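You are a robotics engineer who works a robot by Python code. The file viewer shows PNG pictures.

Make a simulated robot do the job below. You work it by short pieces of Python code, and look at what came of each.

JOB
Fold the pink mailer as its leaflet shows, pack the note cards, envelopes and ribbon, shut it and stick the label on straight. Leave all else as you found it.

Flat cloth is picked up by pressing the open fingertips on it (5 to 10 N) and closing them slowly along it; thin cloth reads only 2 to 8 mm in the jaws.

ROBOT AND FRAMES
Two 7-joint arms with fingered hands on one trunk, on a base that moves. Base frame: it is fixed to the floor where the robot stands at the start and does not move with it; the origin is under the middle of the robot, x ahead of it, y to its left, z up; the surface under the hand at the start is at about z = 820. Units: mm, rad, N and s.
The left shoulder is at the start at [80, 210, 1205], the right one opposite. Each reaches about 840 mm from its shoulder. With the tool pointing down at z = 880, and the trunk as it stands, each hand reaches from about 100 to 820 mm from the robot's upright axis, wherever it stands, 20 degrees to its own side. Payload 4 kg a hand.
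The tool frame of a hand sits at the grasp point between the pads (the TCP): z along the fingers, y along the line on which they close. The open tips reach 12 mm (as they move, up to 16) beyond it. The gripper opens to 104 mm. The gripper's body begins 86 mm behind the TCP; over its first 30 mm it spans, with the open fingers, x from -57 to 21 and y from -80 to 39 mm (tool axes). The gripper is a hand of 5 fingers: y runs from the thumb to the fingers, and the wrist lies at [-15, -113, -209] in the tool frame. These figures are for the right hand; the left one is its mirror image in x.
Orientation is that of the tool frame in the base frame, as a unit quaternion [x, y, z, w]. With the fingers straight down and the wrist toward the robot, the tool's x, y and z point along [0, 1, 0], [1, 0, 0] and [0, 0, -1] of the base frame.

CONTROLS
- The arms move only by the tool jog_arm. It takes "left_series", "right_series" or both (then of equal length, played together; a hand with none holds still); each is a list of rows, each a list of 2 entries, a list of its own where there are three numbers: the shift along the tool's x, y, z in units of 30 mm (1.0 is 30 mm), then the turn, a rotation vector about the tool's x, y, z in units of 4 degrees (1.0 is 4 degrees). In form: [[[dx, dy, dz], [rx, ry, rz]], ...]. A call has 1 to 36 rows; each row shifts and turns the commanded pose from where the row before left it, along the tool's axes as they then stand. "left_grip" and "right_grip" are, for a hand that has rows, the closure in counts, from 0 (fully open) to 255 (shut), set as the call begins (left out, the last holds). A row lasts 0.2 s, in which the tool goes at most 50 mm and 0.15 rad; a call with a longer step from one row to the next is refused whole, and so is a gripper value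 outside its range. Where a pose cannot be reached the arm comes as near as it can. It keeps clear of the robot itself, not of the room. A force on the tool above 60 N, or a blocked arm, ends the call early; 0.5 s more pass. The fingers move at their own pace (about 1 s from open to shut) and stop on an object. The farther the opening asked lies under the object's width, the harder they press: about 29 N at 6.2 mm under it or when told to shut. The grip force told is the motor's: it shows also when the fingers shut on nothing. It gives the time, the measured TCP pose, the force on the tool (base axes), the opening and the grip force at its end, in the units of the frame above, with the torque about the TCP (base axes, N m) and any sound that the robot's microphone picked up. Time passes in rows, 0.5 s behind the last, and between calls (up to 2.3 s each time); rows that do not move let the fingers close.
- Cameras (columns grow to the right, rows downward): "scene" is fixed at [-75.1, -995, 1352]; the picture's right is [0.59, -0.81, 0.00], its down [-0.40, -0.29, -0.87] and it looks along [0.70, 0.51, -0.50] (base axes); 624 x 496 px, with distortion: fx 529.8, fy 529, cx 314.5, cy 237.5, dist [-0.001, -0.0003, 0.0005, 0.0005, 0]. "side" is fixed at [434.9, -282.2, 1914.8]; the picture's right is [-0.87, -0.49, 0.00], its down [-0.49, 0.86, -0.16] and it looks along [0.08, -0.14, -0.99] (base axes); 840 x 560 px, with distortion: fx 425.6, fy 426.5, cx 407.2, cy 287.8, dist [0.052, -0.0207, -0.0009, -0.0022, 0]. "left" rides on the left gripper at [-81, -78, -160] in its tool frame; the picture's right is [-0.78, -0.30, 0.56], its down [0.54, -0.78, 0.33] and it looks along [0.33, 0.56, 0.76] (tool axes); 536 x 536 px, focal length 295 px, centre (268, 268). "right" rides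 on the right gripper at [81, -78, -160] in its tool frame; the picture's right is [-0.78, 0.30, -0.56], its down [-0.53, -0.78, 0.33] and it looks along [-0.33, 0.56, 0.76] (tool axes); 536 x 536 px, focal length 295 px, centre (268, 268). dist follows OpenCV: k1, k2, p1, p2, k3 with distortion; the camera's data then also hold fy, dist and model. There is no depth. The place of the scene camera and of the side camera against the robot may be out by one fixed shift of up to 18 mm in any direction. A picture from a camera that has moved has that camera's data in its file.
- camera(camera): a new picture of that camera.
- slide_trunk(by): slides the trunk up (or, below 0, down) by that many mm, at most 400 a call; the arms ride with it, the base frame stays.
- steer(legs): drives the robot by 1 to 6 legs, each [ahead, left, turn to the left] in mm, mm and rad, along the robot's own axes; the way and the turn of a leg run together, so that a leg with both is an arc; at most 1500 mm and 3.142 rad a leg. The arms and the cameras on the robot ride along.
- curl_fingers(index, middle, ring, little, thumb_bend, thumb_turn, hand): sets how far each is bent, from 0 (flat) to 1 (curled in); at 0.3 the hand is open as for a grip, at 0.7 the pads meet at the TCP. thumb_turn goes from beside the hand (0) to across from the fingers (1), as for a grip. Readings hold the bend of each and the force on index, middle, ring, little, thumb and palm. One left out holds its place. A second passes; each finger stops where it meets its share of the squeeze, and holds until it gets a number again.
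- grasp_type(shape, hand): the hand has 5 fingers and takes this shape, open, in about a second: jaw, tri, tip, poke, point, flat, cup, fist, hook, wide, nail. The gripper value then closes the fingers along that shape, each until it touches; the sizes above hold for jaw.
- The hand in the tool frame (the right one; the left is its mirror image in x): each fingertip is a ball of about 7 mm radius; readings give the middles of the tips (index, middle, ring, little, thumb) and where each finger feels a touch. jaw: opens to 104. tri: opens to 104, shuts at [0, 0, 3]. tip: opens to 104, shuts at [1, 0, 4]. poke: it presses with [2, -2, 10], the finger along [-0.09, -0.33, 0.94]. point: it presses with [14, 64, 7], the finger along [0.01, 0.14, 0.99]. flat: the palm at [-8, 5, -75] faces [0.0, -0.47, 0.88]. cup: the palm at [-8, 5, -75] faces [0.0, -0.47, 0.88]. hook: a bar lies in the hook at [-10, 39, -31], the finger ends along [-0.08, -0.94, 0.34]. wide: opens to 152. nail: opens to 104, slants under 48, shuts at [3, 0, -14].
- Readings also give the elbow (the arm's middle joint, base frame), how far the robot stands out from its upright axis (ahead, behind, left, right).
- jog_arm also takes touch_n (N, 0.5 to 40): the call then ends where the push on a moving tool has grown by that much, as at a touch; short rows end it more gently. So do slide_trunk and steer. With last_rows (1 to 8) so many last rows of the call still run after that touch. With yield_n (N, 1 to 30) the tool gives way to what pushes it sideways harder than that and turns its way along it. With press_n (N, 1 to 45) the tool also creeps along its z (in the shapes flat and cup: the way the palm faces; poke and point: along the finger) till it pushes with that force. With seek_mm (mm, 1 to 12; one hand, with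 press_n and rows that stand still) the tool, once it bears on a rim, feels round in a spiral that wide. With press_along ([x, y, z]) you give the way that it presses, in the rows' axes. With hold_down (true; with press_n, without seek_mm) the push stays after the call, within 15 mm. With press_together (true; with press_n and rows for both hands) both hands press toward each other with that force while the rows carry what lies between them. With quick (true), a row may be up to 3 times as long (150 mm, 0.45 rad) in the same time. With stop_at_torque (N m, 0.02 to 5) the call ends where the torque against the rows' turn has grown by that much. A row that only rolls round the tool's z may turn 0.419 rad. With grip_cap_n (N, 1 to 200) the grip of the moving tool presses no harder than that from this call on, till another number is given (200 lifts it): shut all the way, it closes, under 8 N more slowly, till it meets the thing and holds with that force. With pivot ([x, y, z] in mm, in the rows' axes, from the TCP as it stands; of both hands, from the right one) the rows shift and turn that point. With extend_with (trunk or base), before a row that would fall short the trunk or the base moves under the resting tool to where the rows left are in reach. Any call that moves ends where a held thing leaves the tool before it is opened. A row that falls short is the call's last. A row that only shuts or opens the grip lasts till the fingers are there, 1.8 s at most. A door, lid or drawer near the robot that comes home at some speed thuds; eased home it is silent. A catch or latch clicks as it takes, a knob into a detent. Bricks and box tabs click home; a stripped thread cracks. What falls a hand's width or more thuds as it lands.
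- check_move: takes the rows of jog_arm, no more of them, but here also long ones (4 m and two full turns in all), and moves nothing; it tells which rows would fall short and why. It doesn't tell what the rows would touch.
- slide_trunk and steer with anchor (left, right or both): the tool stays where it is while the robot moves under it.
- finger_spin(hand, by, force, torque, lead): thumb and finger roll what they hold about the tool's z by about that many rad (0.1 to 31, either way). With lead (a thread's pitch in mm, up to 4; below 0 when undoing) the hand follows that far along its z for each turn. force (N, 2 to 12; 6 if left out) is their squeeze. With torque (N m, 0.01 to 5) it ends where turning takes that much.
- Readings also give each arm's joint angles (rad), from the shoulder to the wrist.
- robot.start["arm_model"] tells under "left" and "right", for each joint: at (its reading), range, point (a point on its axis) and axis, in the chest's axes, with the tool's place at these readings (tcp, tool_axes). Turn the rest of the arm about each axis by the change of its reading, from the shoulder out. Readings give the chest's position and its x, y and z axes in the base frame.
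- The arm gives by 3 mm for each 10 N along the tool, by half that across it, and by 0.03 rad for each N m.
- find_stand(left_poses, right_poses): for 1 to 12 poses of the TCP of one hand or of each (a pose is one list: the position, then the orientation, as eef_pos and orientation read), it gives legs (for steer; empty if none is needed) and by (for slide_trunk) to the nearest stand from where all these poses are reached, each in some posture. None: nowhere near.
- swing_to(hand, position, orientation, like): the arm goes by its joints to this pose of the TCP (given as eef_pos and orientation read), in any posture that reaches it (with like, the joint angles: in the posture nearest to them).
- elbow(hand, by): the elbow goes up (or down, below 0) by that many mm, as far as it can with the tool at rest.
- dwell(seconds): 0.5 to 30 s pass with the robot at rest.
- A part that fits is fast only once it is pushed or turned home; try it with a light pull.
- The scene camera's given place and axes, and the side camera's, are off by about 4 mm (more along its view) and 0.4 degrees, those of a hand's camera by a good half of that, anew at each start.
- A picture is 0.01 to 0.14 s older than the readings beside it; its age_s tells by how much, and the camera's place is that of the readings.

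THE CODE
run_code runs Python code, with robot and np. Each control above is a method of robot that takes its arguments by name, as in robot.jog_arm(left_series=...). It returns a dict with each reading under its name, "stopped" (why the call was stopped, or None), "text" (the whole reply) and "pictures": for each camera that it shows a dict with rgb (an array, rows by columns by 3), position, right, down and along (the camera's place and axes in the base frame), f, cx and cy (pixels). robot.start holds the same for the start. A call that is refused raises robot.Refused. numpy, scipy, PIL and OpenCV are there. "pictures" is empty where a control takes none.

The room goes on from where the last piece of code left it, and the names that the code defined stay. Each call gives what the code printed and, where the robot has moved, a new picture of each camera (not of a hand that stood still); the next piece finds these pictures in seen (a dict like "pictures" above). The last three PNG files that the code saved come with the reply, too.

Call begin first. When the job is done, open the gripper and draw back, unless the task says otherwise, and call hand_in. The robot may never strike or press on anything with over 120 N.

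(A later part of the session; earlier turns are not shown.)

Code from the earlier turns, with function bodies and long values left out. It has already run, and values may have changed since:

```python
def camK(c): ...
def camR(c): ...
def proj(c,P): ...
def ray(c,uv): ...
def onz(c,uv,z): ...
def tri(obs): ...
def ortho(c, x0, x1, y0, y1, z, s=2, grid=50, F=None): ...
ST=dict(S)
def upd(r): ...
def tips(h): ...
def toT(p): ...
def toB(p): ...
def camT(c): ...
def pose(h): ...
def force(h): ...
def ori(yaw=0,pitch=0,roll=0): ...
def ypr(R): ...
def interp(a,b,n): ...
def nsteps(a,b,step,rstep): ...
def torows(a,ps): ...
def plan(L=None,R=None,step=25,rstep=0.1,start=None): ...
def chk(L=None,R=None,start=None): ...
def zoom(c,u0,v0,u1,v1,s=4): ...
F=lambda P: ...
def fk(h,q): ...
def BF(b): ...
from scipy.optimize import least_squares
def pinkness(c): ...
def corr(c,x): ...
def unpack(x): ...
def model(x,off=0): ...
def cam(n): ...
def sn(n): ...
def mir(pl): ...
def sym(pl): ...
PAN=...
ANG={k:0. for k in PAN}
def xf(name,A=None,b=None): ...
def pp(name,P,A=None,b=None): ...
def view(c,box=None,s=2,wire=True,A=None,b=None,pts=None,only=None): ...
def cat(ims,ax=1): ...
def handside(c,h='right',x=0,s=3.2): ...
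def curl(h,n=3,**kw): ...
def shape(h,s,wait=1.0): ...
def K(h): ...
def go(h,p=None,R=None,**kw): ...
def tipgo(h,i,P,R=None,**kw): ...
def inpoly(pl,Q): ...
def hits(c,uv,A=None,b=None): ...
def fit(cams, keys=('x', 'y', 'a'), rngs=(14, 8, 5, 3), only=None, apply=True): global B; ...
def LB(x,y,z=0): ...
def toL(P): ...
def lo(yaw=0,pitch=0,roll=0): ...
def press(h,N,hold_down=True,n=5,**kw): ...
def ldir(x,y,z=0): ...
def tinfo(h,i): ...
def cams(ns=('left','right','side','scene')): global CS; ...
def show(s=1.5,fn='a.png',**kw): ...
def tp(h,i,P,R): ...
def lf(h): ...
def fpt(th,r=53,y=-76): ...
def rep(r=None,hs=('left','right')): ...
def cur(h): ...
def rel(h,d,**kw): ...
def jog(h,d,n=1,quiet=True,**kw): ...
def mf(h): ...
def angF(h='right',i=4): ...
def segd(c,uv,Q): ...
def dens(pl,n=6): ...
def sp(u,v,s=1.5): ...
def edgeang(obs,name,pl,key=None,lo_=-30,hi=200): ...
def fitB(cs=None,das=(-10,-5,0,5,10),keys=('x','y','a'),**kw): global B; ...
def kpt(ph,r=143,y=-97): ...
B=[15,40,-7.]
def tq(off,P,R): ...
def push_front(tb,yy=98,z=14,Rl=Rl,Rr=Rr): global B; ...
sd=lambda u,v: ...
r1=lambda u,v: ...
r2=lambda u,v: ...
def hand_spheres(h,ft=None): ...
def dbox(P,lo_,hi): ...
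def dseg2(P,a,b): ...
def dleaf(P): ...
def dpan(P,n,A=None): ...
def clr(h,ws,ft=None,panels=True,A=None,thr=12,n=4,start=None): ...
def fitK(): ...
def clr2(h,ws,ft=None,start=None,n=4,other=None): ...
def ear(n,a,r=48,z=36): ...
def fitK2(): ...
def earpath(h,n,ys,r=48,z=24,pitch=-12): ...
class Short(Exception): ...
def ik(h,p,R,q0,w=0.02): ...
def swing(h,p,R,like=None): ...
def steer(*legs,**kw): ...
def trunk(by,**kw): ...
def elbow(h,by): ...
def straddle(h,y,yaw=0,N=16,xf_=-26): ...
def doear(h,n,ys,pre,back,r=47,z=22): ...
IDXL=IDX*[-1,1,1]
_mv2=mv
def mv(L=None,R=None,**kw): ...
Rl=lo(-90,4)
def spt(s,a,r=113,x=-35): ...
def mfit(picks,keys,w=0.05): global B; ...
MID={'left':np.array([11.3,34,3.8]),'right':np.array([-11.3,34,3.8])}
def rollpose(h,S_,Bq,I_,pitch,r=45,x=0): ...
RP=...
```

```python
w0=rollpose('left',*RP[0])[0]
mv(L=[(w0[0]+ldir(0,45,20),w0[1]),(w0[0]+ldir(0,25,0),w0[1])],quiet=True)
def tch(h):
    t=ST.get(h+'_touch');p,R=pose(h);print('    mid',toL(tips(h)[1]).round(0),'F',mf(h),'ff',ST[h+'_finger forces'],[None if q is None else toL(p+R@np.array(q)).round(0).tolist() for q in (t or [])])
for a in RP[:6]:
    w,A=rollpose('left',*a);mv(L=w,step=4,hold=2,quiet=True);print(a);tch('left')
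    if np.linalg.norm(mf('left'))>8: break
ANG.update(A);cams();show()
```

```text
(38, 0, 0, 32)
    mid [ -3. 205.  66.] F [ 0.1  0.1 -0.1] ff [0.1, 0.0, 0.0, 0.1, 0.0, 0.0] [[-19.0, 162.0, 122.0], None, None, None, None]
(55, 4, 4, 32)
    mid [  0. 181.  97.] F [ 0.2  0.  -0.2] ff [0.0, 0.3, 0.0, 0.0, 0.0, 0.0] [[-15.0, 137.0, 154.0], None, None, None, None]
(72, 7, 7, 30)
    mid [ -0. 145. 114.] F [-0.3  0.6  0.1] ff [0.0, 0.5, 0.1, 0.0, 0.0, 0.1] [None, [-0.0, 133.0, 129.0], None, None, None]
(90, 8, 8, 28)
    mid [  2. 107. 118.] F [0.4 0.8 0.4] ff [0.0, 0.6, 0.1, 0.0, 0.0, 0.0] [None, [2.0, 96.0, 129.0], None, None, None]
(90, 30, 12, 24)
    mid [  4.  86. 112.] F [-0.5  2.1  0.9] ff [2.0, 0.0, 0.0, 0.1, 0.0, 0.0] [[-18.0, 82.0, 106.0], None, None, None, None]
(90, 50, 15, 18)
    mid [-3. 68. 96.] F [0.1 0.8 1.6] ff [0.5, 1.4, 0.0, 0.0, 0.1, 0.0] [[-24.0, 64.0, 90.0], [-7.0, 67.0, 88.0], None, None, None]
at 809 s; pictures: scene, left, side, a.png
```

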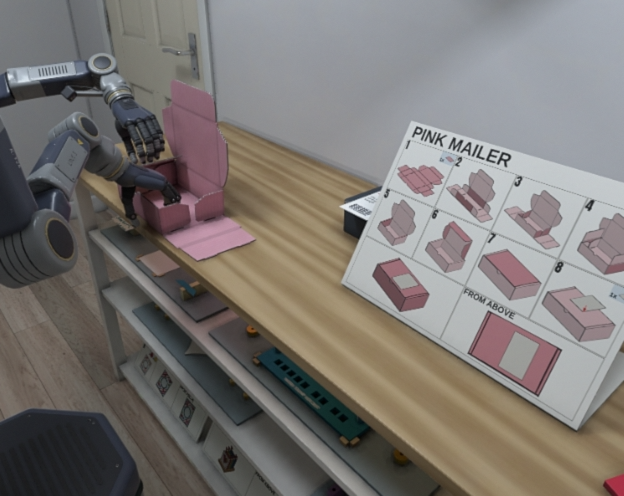

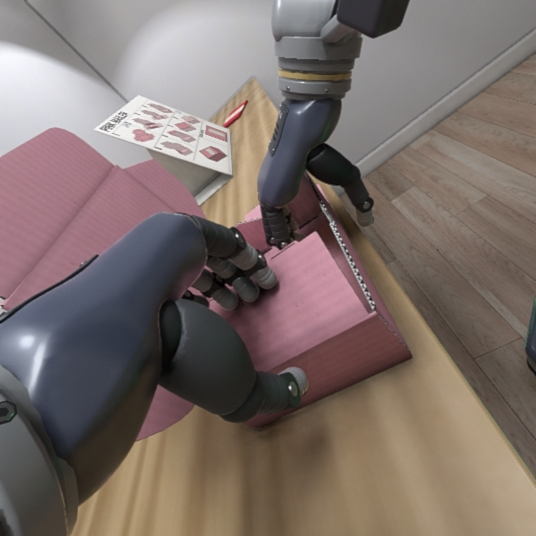

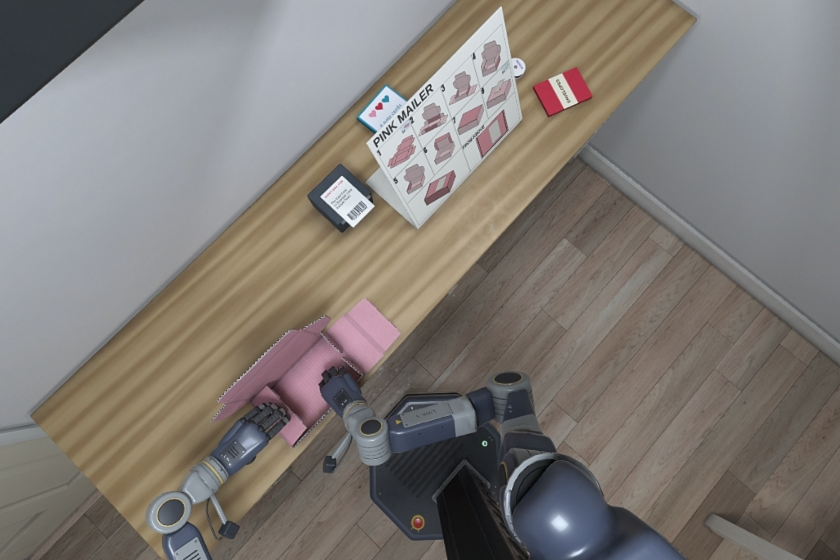

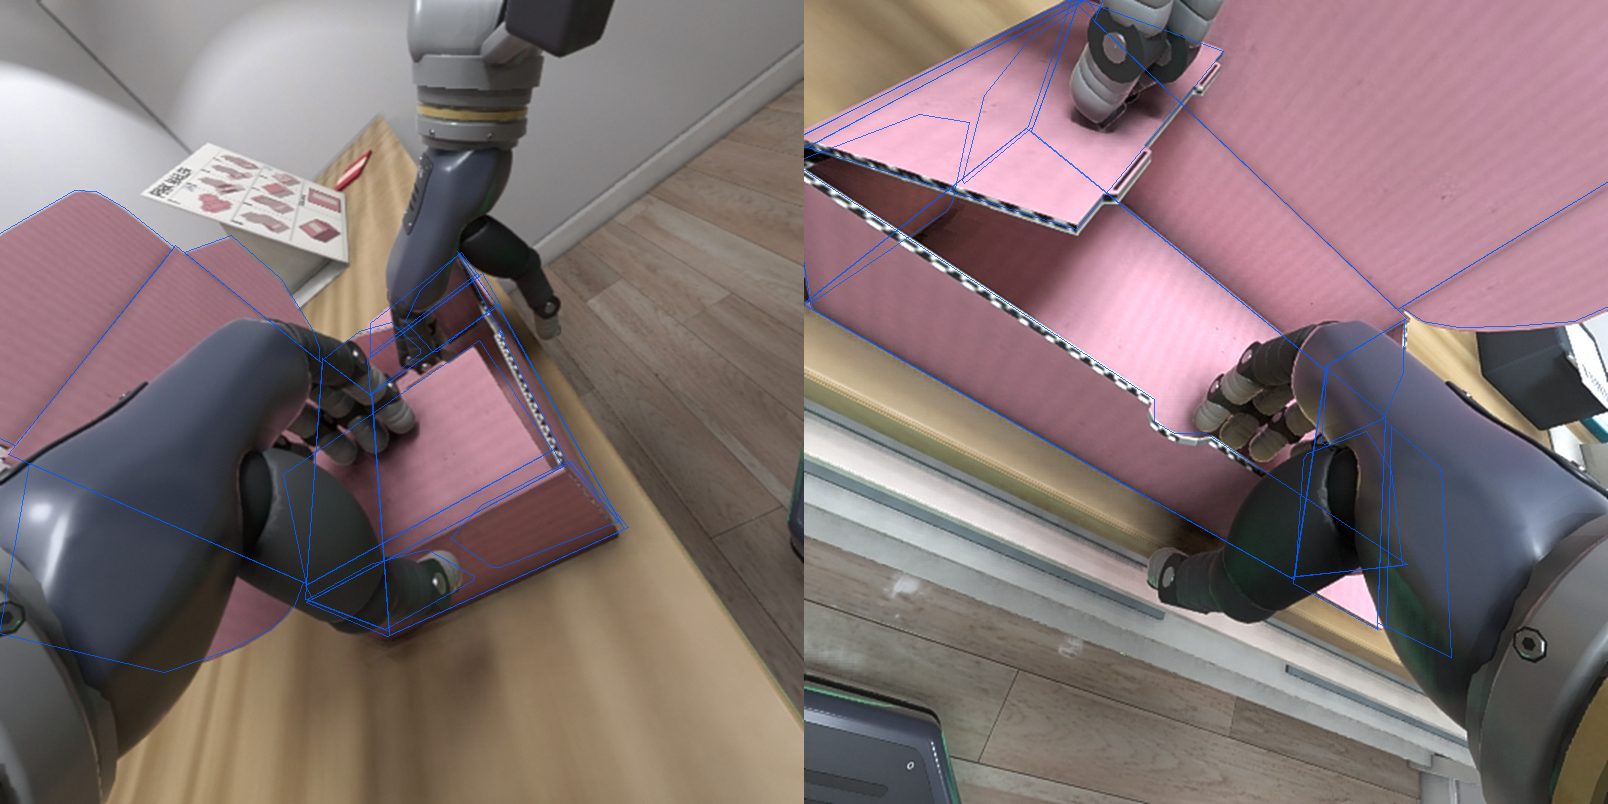

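```python
import inspect
cams(); rep(); tch('left'); show()
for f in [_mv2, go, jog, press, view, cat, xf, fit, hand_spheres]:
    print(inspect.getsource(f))
print(PAN)
```

```text
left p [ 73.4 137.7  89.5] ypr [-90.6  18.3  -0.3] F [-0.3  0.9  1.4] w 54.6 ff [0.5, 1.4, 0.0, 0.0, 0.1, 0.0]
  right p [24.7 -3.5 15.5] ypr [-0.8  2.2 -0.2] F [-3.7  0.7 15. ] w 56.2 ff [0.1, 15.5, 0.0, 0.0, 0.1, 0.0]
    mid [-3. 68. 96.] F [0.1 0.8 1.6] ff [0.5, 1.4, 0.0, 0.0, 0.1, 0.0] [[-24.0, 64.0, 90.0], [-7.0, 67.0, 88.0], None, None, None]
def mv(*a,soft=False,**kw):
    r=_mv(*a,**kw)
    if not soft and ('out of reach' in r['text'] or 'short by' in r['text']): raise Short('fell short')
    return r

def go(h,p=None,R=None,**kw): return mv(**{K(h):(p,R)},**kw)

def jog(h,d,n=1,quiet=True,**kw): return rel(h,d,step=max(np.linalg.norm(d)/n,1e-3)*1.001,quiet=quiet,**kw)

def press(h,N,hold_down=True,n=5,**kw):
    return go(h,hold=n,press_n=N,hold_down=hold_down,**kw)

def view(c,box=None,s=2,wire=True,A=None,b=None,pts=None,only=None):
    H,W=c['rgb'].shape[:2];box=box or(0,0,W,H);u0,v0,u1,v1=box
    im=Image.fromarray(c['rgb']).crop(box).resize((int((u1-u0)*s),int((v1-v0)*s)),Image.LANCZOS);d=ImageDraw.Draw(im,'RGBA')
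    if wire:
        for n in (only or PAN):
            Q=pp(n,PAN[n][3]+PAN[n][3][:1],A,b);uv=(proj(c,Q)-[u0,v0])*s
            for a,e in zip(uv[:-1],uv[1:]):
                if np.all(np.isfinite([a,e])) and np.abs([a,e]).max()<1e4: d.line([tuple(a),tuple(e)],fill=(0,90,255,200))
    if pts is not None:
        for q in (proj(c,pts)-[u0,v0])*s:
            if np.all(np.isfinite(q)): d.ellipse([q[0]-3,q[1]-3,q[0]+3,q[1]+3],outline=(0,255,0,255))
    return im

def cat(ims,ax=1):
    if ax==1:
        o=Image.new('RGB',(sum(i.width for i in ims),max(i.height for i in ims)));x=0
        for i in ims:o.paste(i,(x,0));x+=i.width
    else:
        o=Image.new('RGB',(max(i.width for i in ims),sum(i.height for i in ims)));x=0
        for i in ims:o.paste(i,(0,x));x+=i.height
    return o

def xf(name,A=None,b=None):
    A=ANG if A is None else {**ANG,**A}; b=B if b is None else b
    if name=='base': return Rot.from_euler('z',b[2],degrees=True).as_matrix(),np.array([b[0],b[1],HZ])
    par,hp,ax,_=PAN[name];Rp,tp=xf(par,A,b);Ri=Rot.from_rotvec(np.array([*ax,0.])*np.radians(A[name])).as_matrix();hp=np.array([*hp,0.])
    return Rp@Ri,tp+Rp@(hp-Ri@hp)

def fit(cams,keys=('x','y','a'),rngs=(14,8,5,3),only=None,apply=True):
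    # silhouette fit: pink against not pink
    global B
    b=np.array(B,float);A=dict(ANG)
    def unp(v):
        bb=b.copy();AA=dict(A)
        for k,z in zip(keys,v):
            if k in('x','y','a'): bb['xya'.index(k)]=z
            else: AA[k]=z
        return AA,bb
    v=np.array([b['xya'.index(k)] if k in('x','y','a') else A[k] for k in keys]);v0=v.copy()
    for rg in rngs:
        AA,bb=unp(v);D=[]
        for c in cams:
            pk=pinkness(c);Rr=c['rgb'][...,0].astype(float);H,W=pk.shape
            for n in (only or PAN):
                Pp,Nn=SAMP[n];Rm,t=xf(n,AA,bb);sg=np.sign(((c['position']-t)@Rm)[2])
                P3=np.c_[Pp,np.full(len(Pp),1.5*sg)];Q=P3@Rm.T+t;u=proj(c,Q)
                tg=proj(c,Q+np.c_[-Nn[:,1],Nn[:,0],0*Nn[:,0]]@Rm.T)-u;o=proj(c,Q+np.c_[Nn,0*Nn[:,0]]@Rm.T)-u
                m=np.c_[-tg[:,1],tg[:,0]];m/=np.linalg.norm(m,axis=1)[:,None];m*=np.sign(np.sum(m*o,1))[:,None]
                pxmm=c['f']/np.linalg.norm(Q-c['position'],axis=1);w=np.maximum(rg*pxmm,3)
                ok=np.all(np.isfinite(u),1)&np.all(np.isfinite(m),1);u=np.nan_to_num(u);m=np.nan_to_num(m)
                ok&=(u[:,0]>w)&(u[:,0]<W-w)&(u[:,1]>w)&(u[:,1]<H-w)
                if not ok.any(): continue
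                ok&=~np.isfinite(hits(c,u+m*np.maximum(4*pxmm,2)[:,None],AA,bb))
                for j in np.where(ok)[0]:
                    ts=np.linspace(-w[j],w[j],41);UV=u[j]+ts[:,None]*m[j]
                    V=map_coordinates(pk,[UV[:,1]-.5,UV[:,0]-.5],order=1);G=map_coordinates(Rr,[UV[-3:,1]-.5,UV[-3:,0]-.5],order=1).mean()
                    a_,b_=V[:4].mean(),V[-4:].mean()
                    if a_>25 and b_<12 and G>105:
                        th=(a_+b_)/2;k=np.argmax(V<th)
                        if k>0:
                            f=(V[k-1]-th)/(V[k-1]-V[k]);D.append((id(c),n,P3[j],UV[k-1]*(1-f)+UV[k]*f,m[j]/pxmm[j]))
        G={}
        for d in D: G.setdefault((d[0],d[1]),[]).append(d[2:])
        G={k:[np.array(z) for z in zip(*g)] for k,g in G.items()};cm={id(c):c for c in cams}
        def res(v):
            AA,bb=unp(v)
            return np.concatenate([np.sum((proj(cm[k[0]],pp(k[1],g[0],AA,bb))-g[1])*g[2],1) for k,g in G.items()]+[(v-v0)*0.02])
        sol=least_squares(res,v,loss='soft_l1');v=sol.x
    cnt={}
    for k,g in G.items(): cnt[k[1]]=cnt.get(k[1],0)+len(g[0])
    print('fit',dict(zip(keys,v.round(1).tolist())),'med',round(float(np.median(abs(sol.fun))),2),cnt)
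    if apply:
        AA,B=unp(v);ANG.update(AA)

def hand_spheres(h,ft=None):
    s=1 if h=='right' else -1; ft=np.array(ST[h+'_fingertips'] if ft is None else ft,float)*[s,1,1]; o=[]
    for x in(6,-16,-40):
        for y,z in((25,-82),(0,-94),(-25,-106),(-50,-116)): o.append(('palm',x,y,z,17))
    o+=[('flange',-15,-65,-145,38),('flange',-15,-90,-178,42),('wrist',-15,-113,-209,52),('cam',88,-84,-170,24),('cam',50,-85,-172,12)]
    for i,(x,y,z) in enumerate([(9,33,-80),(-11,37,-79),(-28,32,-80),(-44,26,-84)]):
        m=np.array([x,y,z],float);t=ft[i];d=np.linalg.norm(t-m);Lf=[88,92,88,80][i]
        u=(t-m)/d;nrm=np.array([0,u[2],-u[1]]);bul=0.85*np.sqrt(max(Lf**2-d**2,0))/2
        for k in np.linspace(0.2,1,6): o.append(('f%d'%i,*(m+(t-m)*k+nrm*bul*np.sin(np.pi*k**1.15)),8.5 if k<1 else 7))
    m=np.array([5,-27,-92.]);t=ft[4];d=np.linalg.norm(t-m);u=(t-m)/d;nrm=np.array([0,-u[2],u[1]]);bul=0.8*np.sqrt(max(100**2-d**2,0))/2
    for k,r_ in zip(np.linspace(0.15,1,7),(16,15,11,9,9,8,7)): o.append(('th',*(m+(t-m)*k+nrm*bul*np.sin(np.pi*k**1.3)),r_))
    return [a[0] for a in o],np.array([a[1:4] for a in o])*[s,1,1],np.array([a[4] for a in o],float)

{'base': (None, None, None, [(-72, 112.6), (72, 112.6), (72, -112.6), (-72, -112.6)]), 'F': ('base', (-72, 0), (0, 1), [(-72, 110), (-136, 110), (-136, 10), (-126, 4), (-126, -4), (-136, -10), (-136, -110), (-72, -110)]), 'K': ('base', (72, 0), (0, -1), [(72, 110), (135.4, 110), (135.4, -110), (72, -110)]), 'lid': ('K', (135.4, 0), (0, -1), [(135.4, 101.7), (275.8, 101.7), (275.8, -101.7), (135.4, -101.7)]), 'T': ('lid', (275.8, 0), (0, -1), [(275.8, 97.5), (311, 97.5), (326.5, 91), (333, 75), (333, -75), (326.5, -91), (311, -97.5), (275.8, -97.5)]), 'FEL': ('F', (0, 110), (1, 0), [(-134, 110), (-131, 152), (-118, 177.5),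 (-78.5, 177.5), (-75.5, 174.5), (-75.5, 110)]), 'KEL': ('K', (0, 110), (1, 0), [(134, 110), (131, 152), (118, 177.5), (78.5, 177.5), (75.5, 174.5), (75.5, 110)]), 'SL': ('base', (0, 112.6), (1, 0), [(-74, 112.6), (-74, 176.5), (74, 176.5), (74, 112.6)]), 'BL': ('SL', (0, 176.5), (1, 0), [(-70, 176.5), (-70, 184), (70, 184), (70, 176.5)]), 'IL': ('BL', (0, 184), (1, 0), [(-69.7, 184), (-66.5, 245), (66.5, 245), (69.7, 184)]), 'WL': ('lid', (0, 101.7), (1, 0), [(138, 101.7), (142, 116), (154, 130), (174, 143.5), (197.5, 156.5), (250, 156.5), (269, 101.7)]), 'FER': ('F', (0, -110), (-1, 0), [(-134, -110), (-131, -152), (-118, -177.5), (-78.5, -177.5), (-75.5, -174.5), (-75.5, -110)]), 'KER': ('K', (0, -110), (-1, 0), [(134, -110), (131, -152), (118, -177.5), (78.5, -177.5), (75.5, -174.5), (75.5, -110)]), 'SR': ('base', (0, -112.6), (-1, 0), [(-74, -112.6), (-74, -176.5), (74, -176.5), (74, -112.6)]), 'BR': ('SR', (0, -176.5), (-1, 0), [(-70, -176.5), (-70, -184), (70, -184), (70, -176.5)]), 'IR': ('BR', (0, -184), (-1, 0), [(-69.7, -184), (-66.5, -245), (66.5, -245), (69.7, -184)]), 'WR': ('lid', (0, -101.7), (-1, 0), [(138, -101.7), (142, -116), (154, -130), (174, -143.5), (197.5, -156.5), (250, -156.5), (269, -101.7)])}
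at 809 s; pictures: a.png
```

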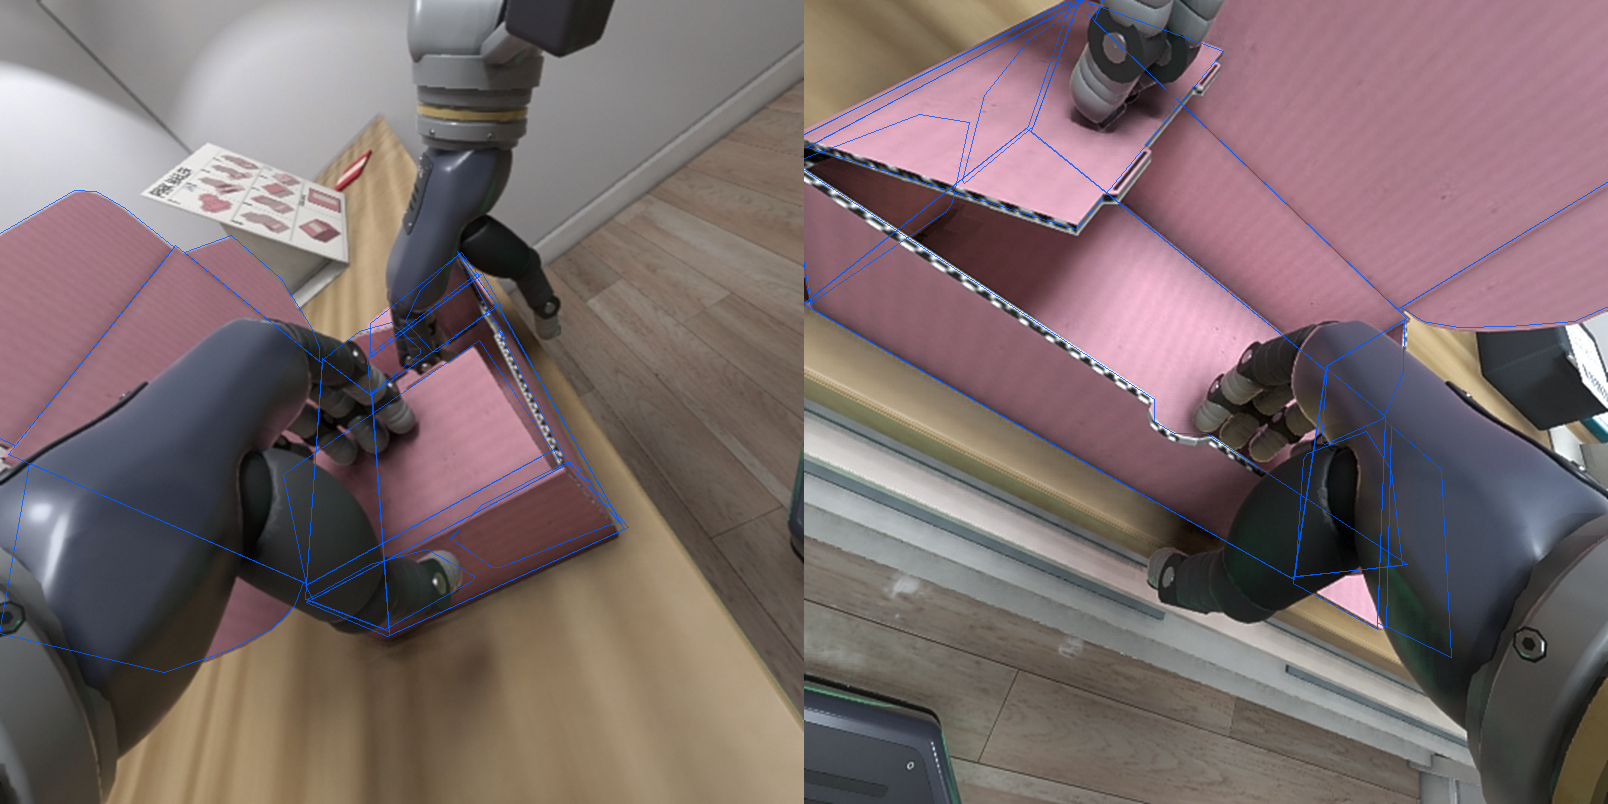

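```python
for a in RP[6:8]:
    w,A=rollpose('left',*a)
    print(a,toL(w[0]).round(0)); clr('left',[w],A=A)
    r=go('left',*w,step=6,touch_n=10,quiet=True); tch('left'); rep(r,('left',))
    ANG.update(A)
    if r['stopped']: break
cams(); show()
```

```text
(90, 72, 18, 13) [-11.  94.  72.]
  clr left {'SL': (7.2, 'th', 0), 'BL': (7.8, 'th', 0), 'IL': (-0.8, 'f1', 0)}
    mid [-4. 58. 77.] F [0.1 0.8 1.6] ff [0.0, 1.8, 0.0, 0.0, 0.0, 0.1] [None, [-4.0, 56.0, 69.0], None, None, None]
  left p [ 73.1 128.4  72.5] ypr [-90.6  13.   -0.2] F [-1.3 -0.   2. ] w 54.9 ff [0.0, 1.8, 0.0, 0.0, 0.0, 0.1]
(90, 85, 25, 12) [-11.  94.  55.]
  clr left {'SL': (6.9, 'th', 0), 'IL': (-0.0, 'f0', 0)}
    mid [-4. 56. 58.] F [0.1 0.8 1.6] ff [0.1, 1.4, 0.0, 0.0, 0.1, 0.1] [None, [-1.0, 56.0, 50.0], None, None, None]
  left p [ 73.1 127.3  54.5] ypr [-90.4  12.   -0.4] F [-0.4  0.2  1.7] w 55.0 ff [0.1, 1.4, 0.0, 0.0, 0.1, 0.1]
at 812 s; pictures: scene, left, side, a.png
```

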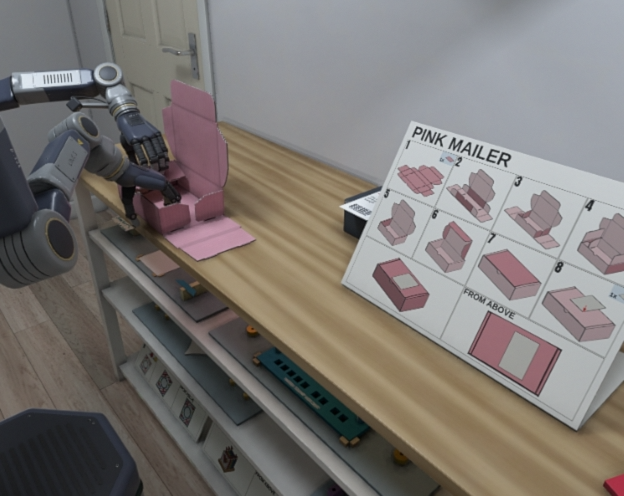

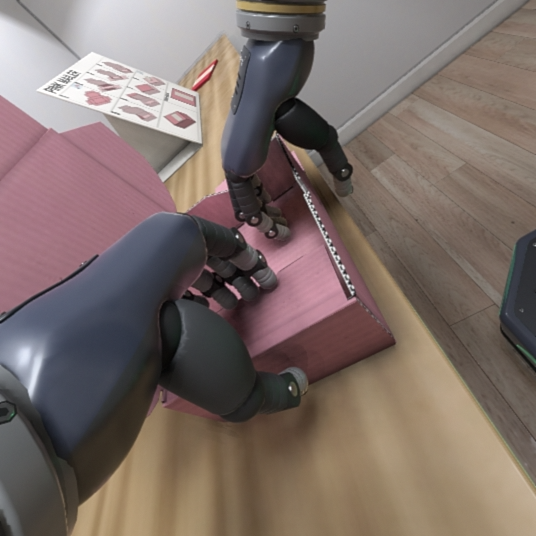

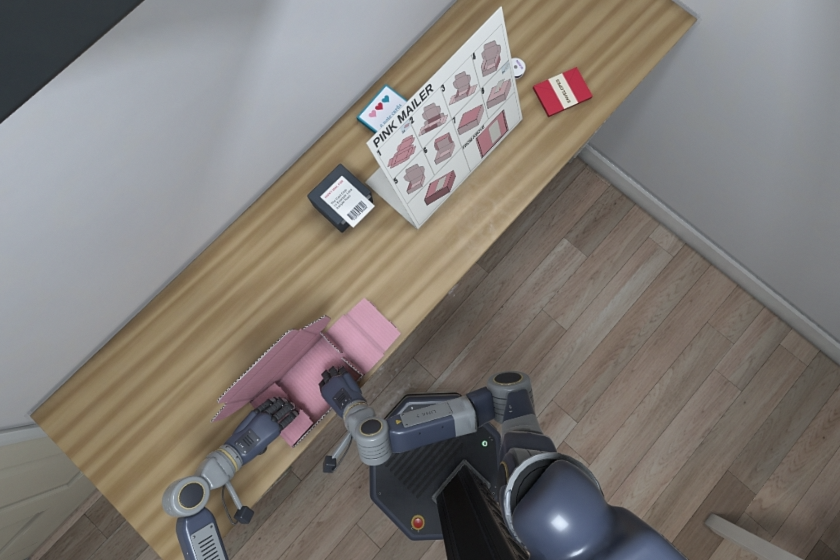

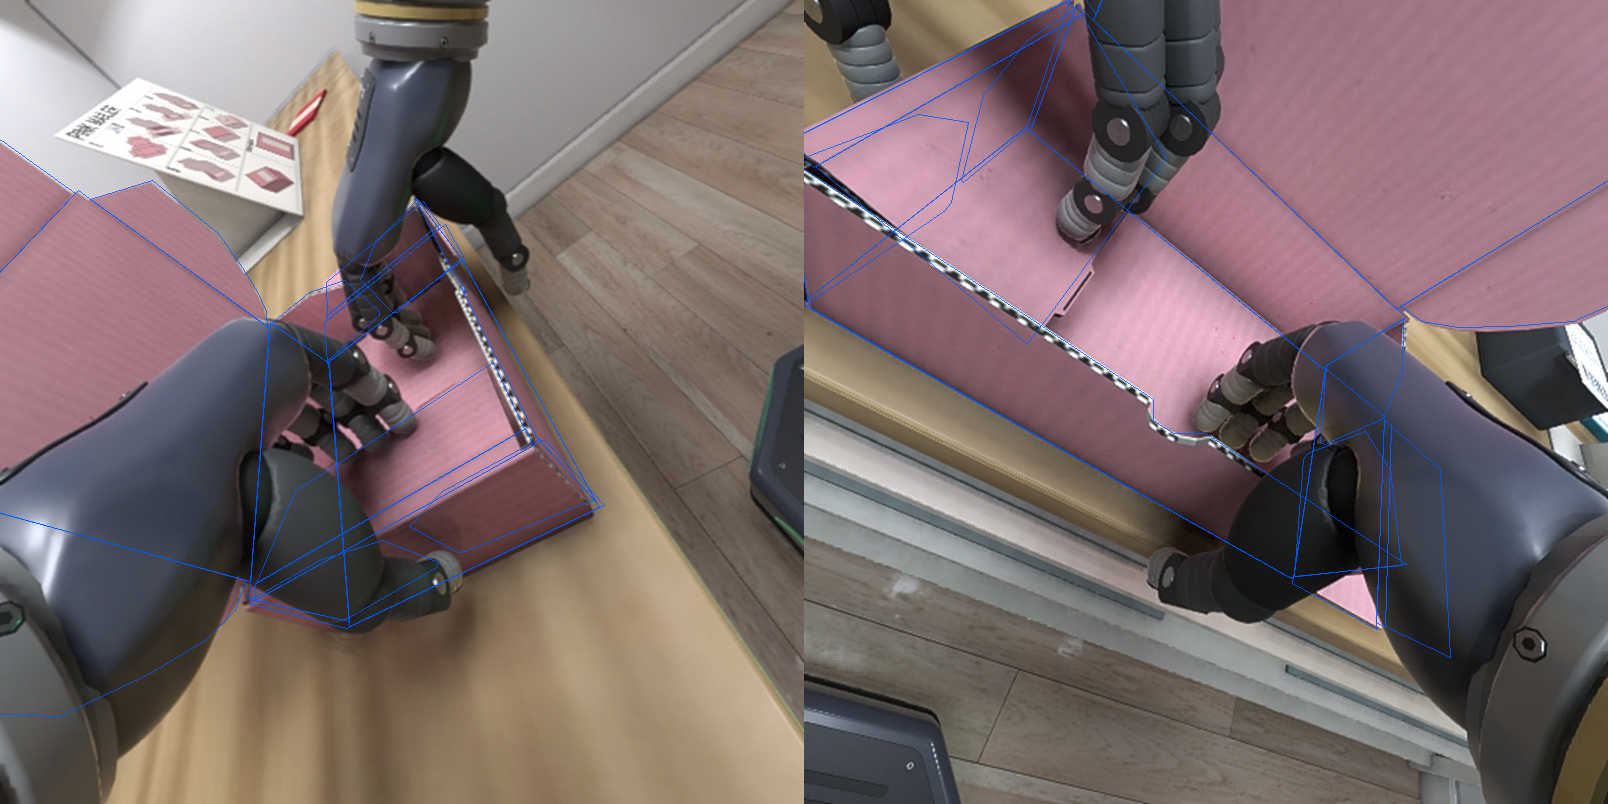

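```python
for a in [(90,90,40,10)]:
    w,A=rollpose('left',*a)
    print(a,toL(w[0]).round(0)); clr('left',[w],A=A)
    r=go('left',*w,step=6,touch_n=10,quiet=True); tch('left'); rep(r,('left',))
    ANG.update(A)
    if r['stopped']: break
print(toL(tips('left')).round(0))
cams(); show()
```

```text
(90, 90, 40, 10) [-11.  99.  41.]
  clr left {'IL': (0.9, 'f1', 0)}
    mid [-4. 62. 42.] F [0.1 0.8 1.6] ff [0.5, 1.6, 0.0, 0.0, 0.0, 0.1] [[-21.0, 66.0, 37.0], [-0.0, 65.0, 35.0], None, None, None]
  left p [ 72.6 132.8  39.6] ypr [-90.7  10.1  -0.2] F [-1.  -0.6  1.9] w 55.0 ff [0.5, 1.6, 0.0, 0.0, 0.0, 0.1]
[[-21.  62.  42.]
 [ -4.  62.  42.]
 [ 12.  63.  45.]
 [ 29.  63.  57.]
 [-15. 132.  30.]]
at 813 s; pictures: scene, left, side, a.png
```

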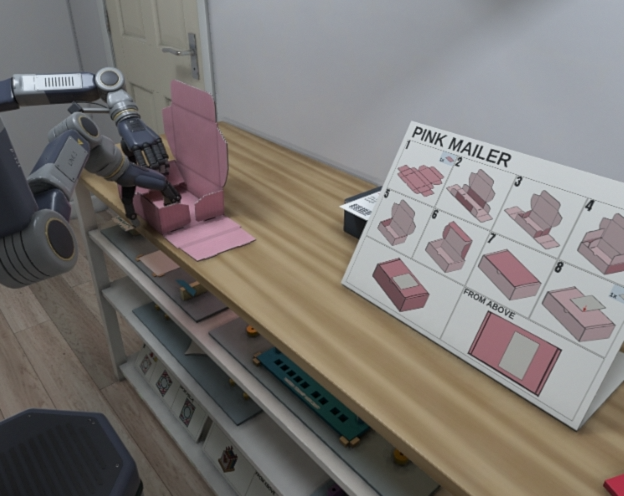

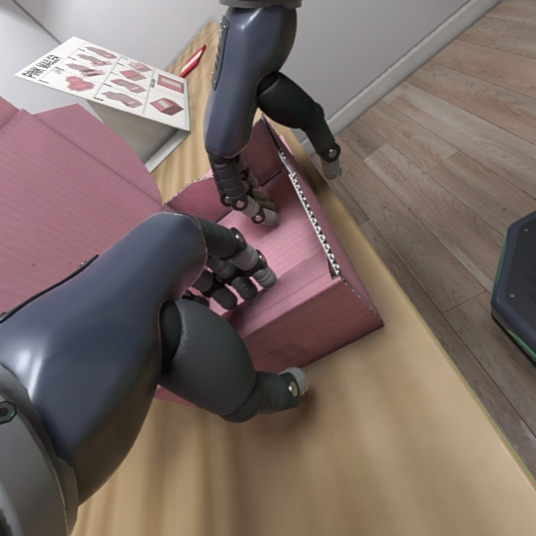

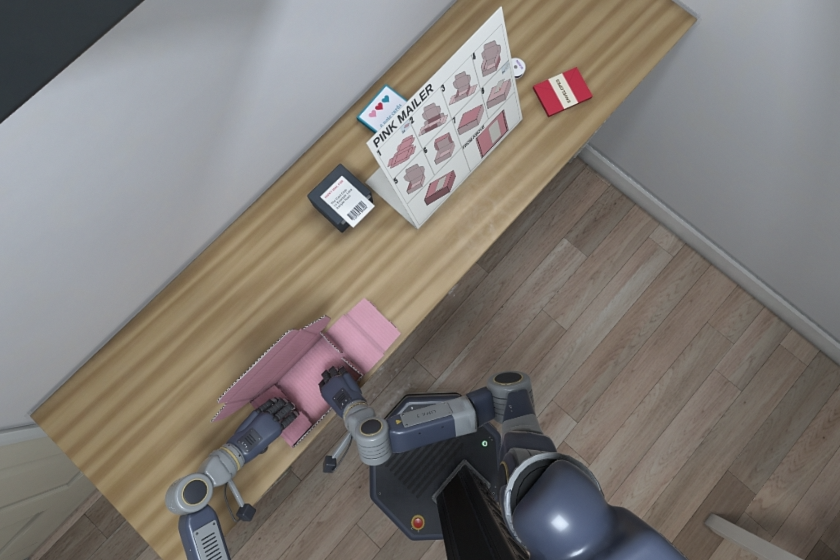

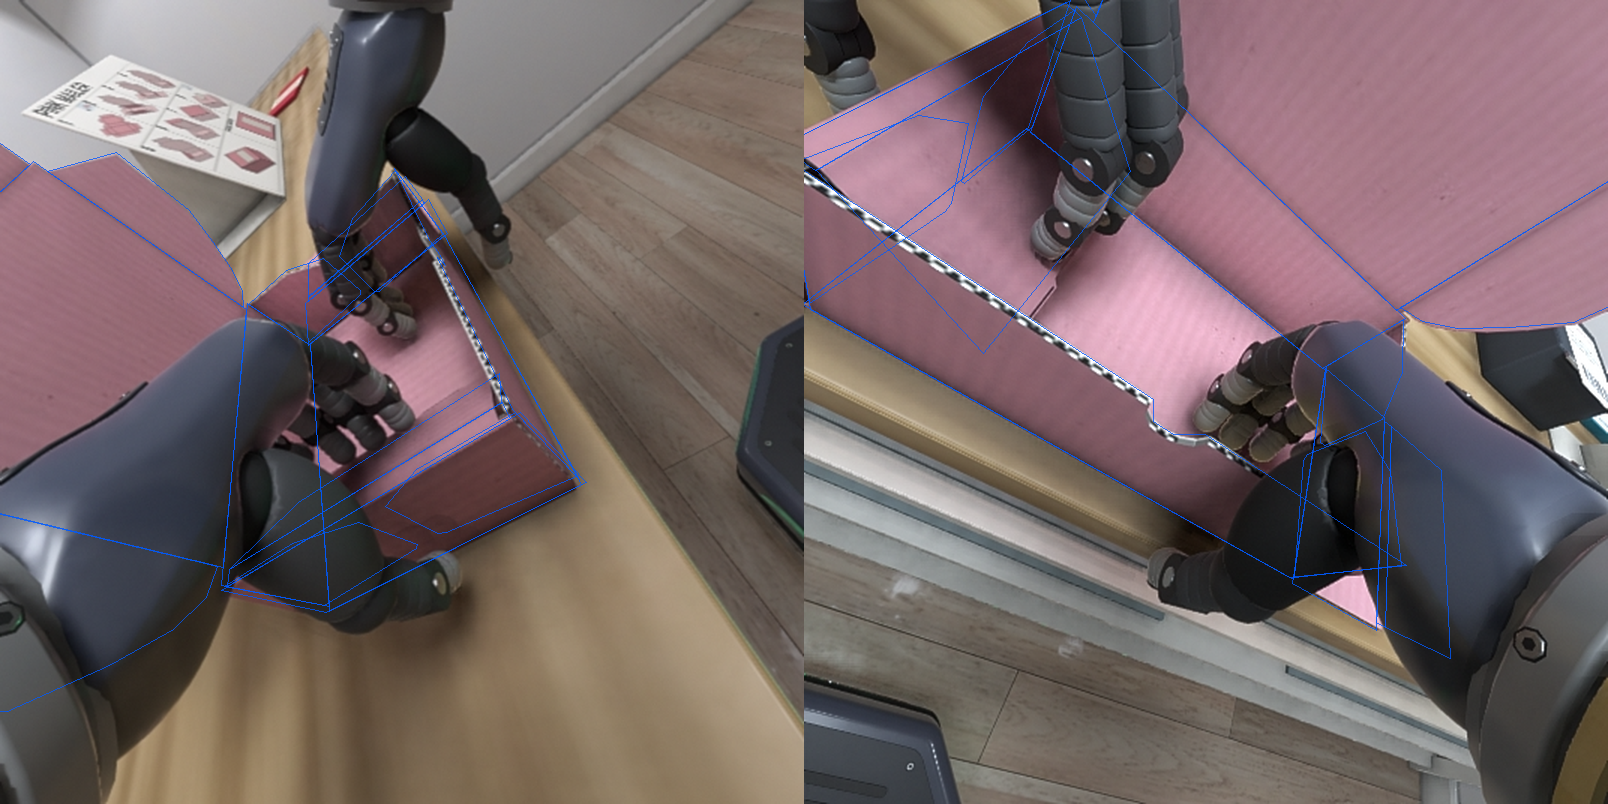

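```python
for (y,z,g,pt) in [(103,32,145,8),(105,27,175,6),(107,25,200,4)]:
    r=go('left',LB(-11,y,z),lo(-90,pt),step=3,touch_n=12,quiet=True,left_grip=g,grip_cap_n=14,hold=2); tch('left'); rep(r,('left',))
    print(toL(tips('left')).round(0).tolist())
    if r['stopped']: break
ANG['IL']=78
cams(); show()
```

```text
mid [-2. 71. 33.] F [-0.6 -2.1  2. ] ff [1.3, 1.4, 0.0, 0.0, 0.0, 0.1] [[-18.0, 77.0, 29.0], [-3.0, 75.0, 30.0], None, None, None]
  left p [ 74.2 136.6  32.4] ypr [-90.8   8.5  -0.3] F [-1.  -2.3  1.1] w 44.5 ff [1.3, 1.4, 0.0, 0.0, 0.0, 0.1]
[[-17.0, 71.0, 33.0], [-2.0, 71.0, 33.0], [14.0, 71.0, 37.0], [29.0, 71.0, 49.0], [-13.0, 130.0, 25.0]]
    mid [-2. 76. 25.] F [-0.3 -2.2  1.1] ff [1.7, 0.6, 0.2, 0.0, 0.1, 0.0] [[-20.0, 81.0, 23.0], [-3.0, 81.0, 22.0], None, None, None]
  left p [ 73.6 137.7  26. ] ypr [-90.8   6.3  -0.4] F [-0.8 -2.5  0.3] w 34.2 ff [1.7, 0.6, 0.2, 0.0, 0.1, 0.0]
[[-19.0, 77.0, 25.0], [-2.0, 76.0, 25.0], [14.0, 78.0, 28.0], [30.0, 80.0, 41.0], [-13.0, 121.0, 23.0]]
    mid [-3. 84. 23.] F [-0.5 -1.7  2.1] ff [7.0, 2.5, 2.3, 0.0, 9.7, 0.1] [[-21.0, 89.0, 20.0], [-3.0, 89.0, 20.0], [14.0, 89.0, 22.0], None, [-15.0, 114.0, 21.0]]
  left p [ 73.1 140.7  23.6] ypr [-90.9   4.4  -0.2] F [ 0.3 -1.2  2.4] w 26.1 ff [7.0, 2.5, 2.3, 0.0, 9.7, 0.1]
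[[-20.0, 84.0, 21.0], [-3.0, 84.0, 23.0], [13.0, 84.0, 25.0], [28.0, 88.0, 37.0], [-15.0, 119.0, 21.0]]
at 817 s; pictures: scene, left, side, a.png
```

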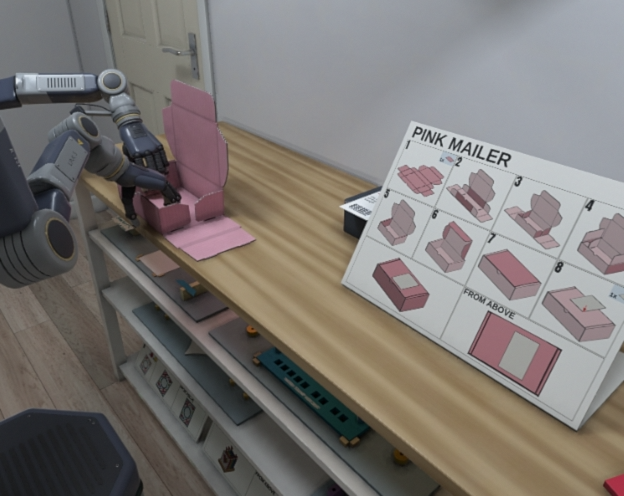

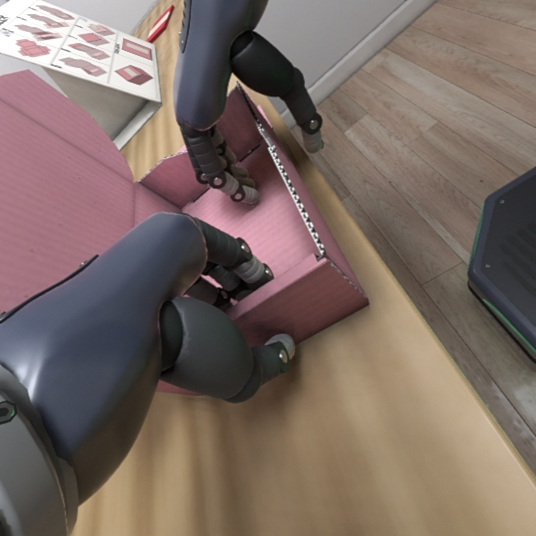

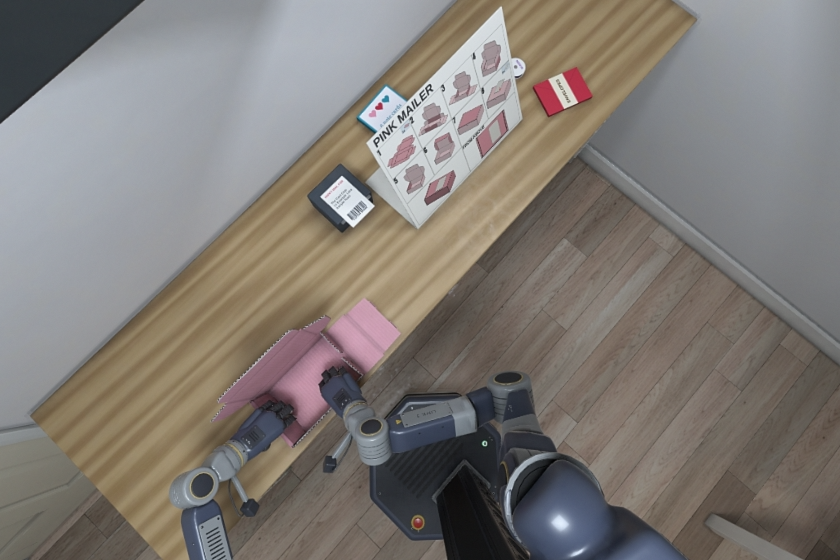

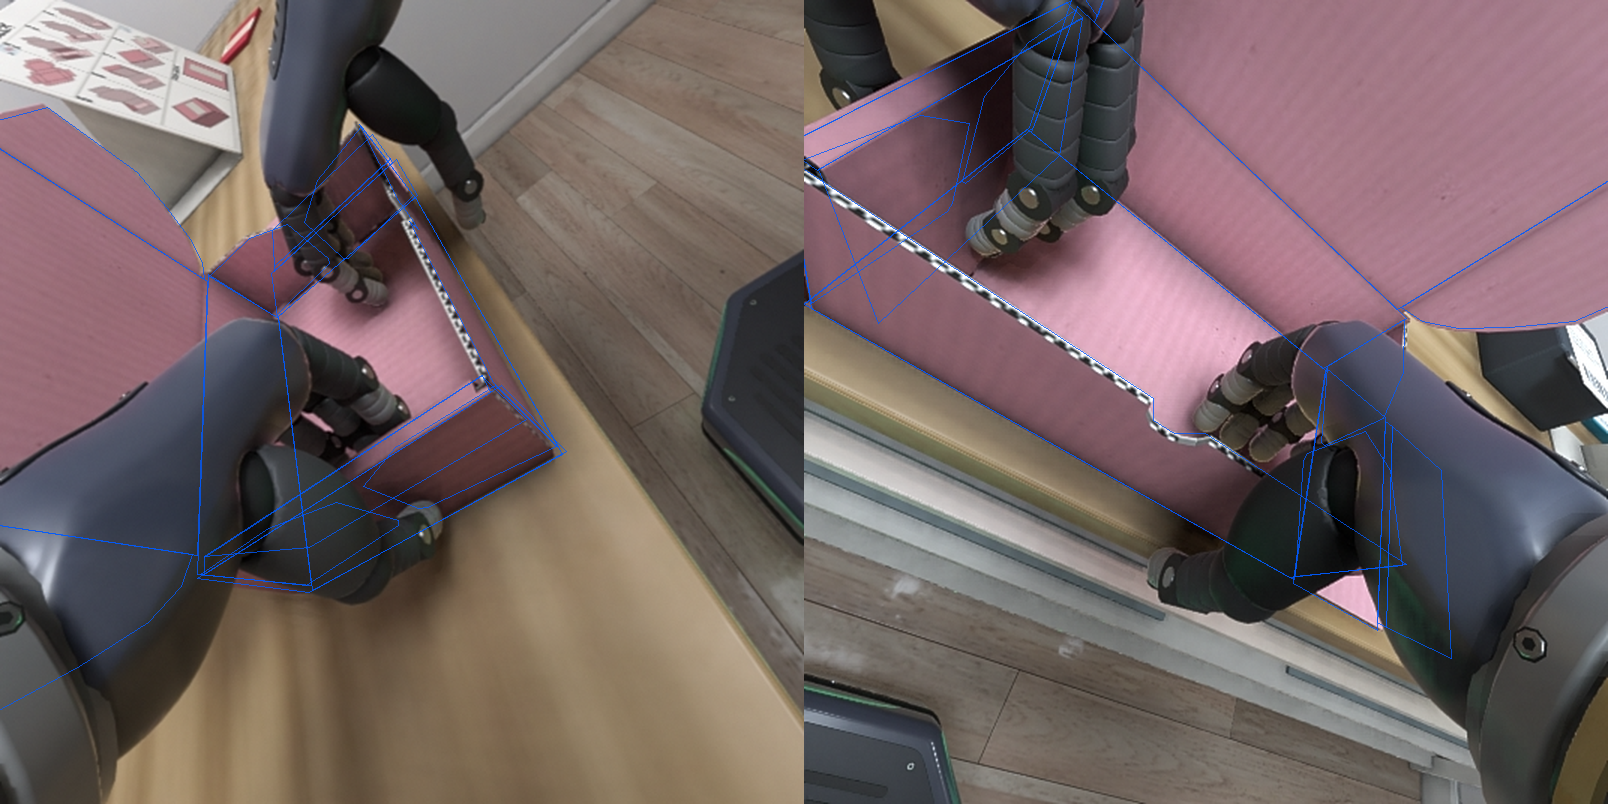

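```python
for (y,z,g,pt,cap) in [(109,24,220,3,20),(110,24,240,3,24)]:
    r=go('left',LB(-11,y,z),lo(-90,pt),step=1.5,touch_n=20,quiet=True,left_grip=g,grip_cap_n=cap,hold=3); tch('left'); rep(r,('left',))
    print(toL(tips('left')).round(0).tolist())
    if r['stopped']: break
ANG['IL']=88
cams(); show()
```

```text
mid [-3. 85. 22.] F [ 0.4 -4.3  2.7] ff [10.9, 4.7, 2.9, 0.0, 13.7, 0.0] [[-19.0, 90.0, 21.0], [-2.0, 90.0, 21.0], [14.0, 89.0, 23.0], None, [-14.0, 114.0, 21.0]]
  left p [ 73.7 141.4  24.2] ypr [-90.9   3.4  -0.4] F [ 0.1 -3.4  2.1] w 24.3 ff [10.9, 4.7, 2.9, 0.0, 13.7, 0.0]
[[-20.0, 86.0, 21.0], [-3.0, 85.0, 22.0], [13.0, 86.0, 25.0], [30.0, 89.0, 37.0], [-13.0, 119.0, 22.0]]
    mid [-3. 85. 22.] F [ 1.4 -4.8  1.9] ff [13.0, 5.8, 3.3, 0.2, 17.1, 0.0] [[-19.0, 90.0, 20.0], [-3.0, 90.0, 20.0], [14.0, 91.0, 23.0], None, [-14.0, 114.0, 22.0]]
  left p [ 73.5 141.9  24.3] ypr [-90.9   3.5  -0.2] F [ 1.  -4.5  1.8] w 22.3 ff [13.0, 5.8, 3.3, 0.2, 17.1, 0.0]
[[-19.0, 87.0, 22.0], [-3.0, 85.0, 22.0], [14.0, 87.0, 26.0], [30.0, 89.0, 37.0], [-14.0, 118.0, 22.0]]
at 820 s; pictures: scene, left, side, a.png
```

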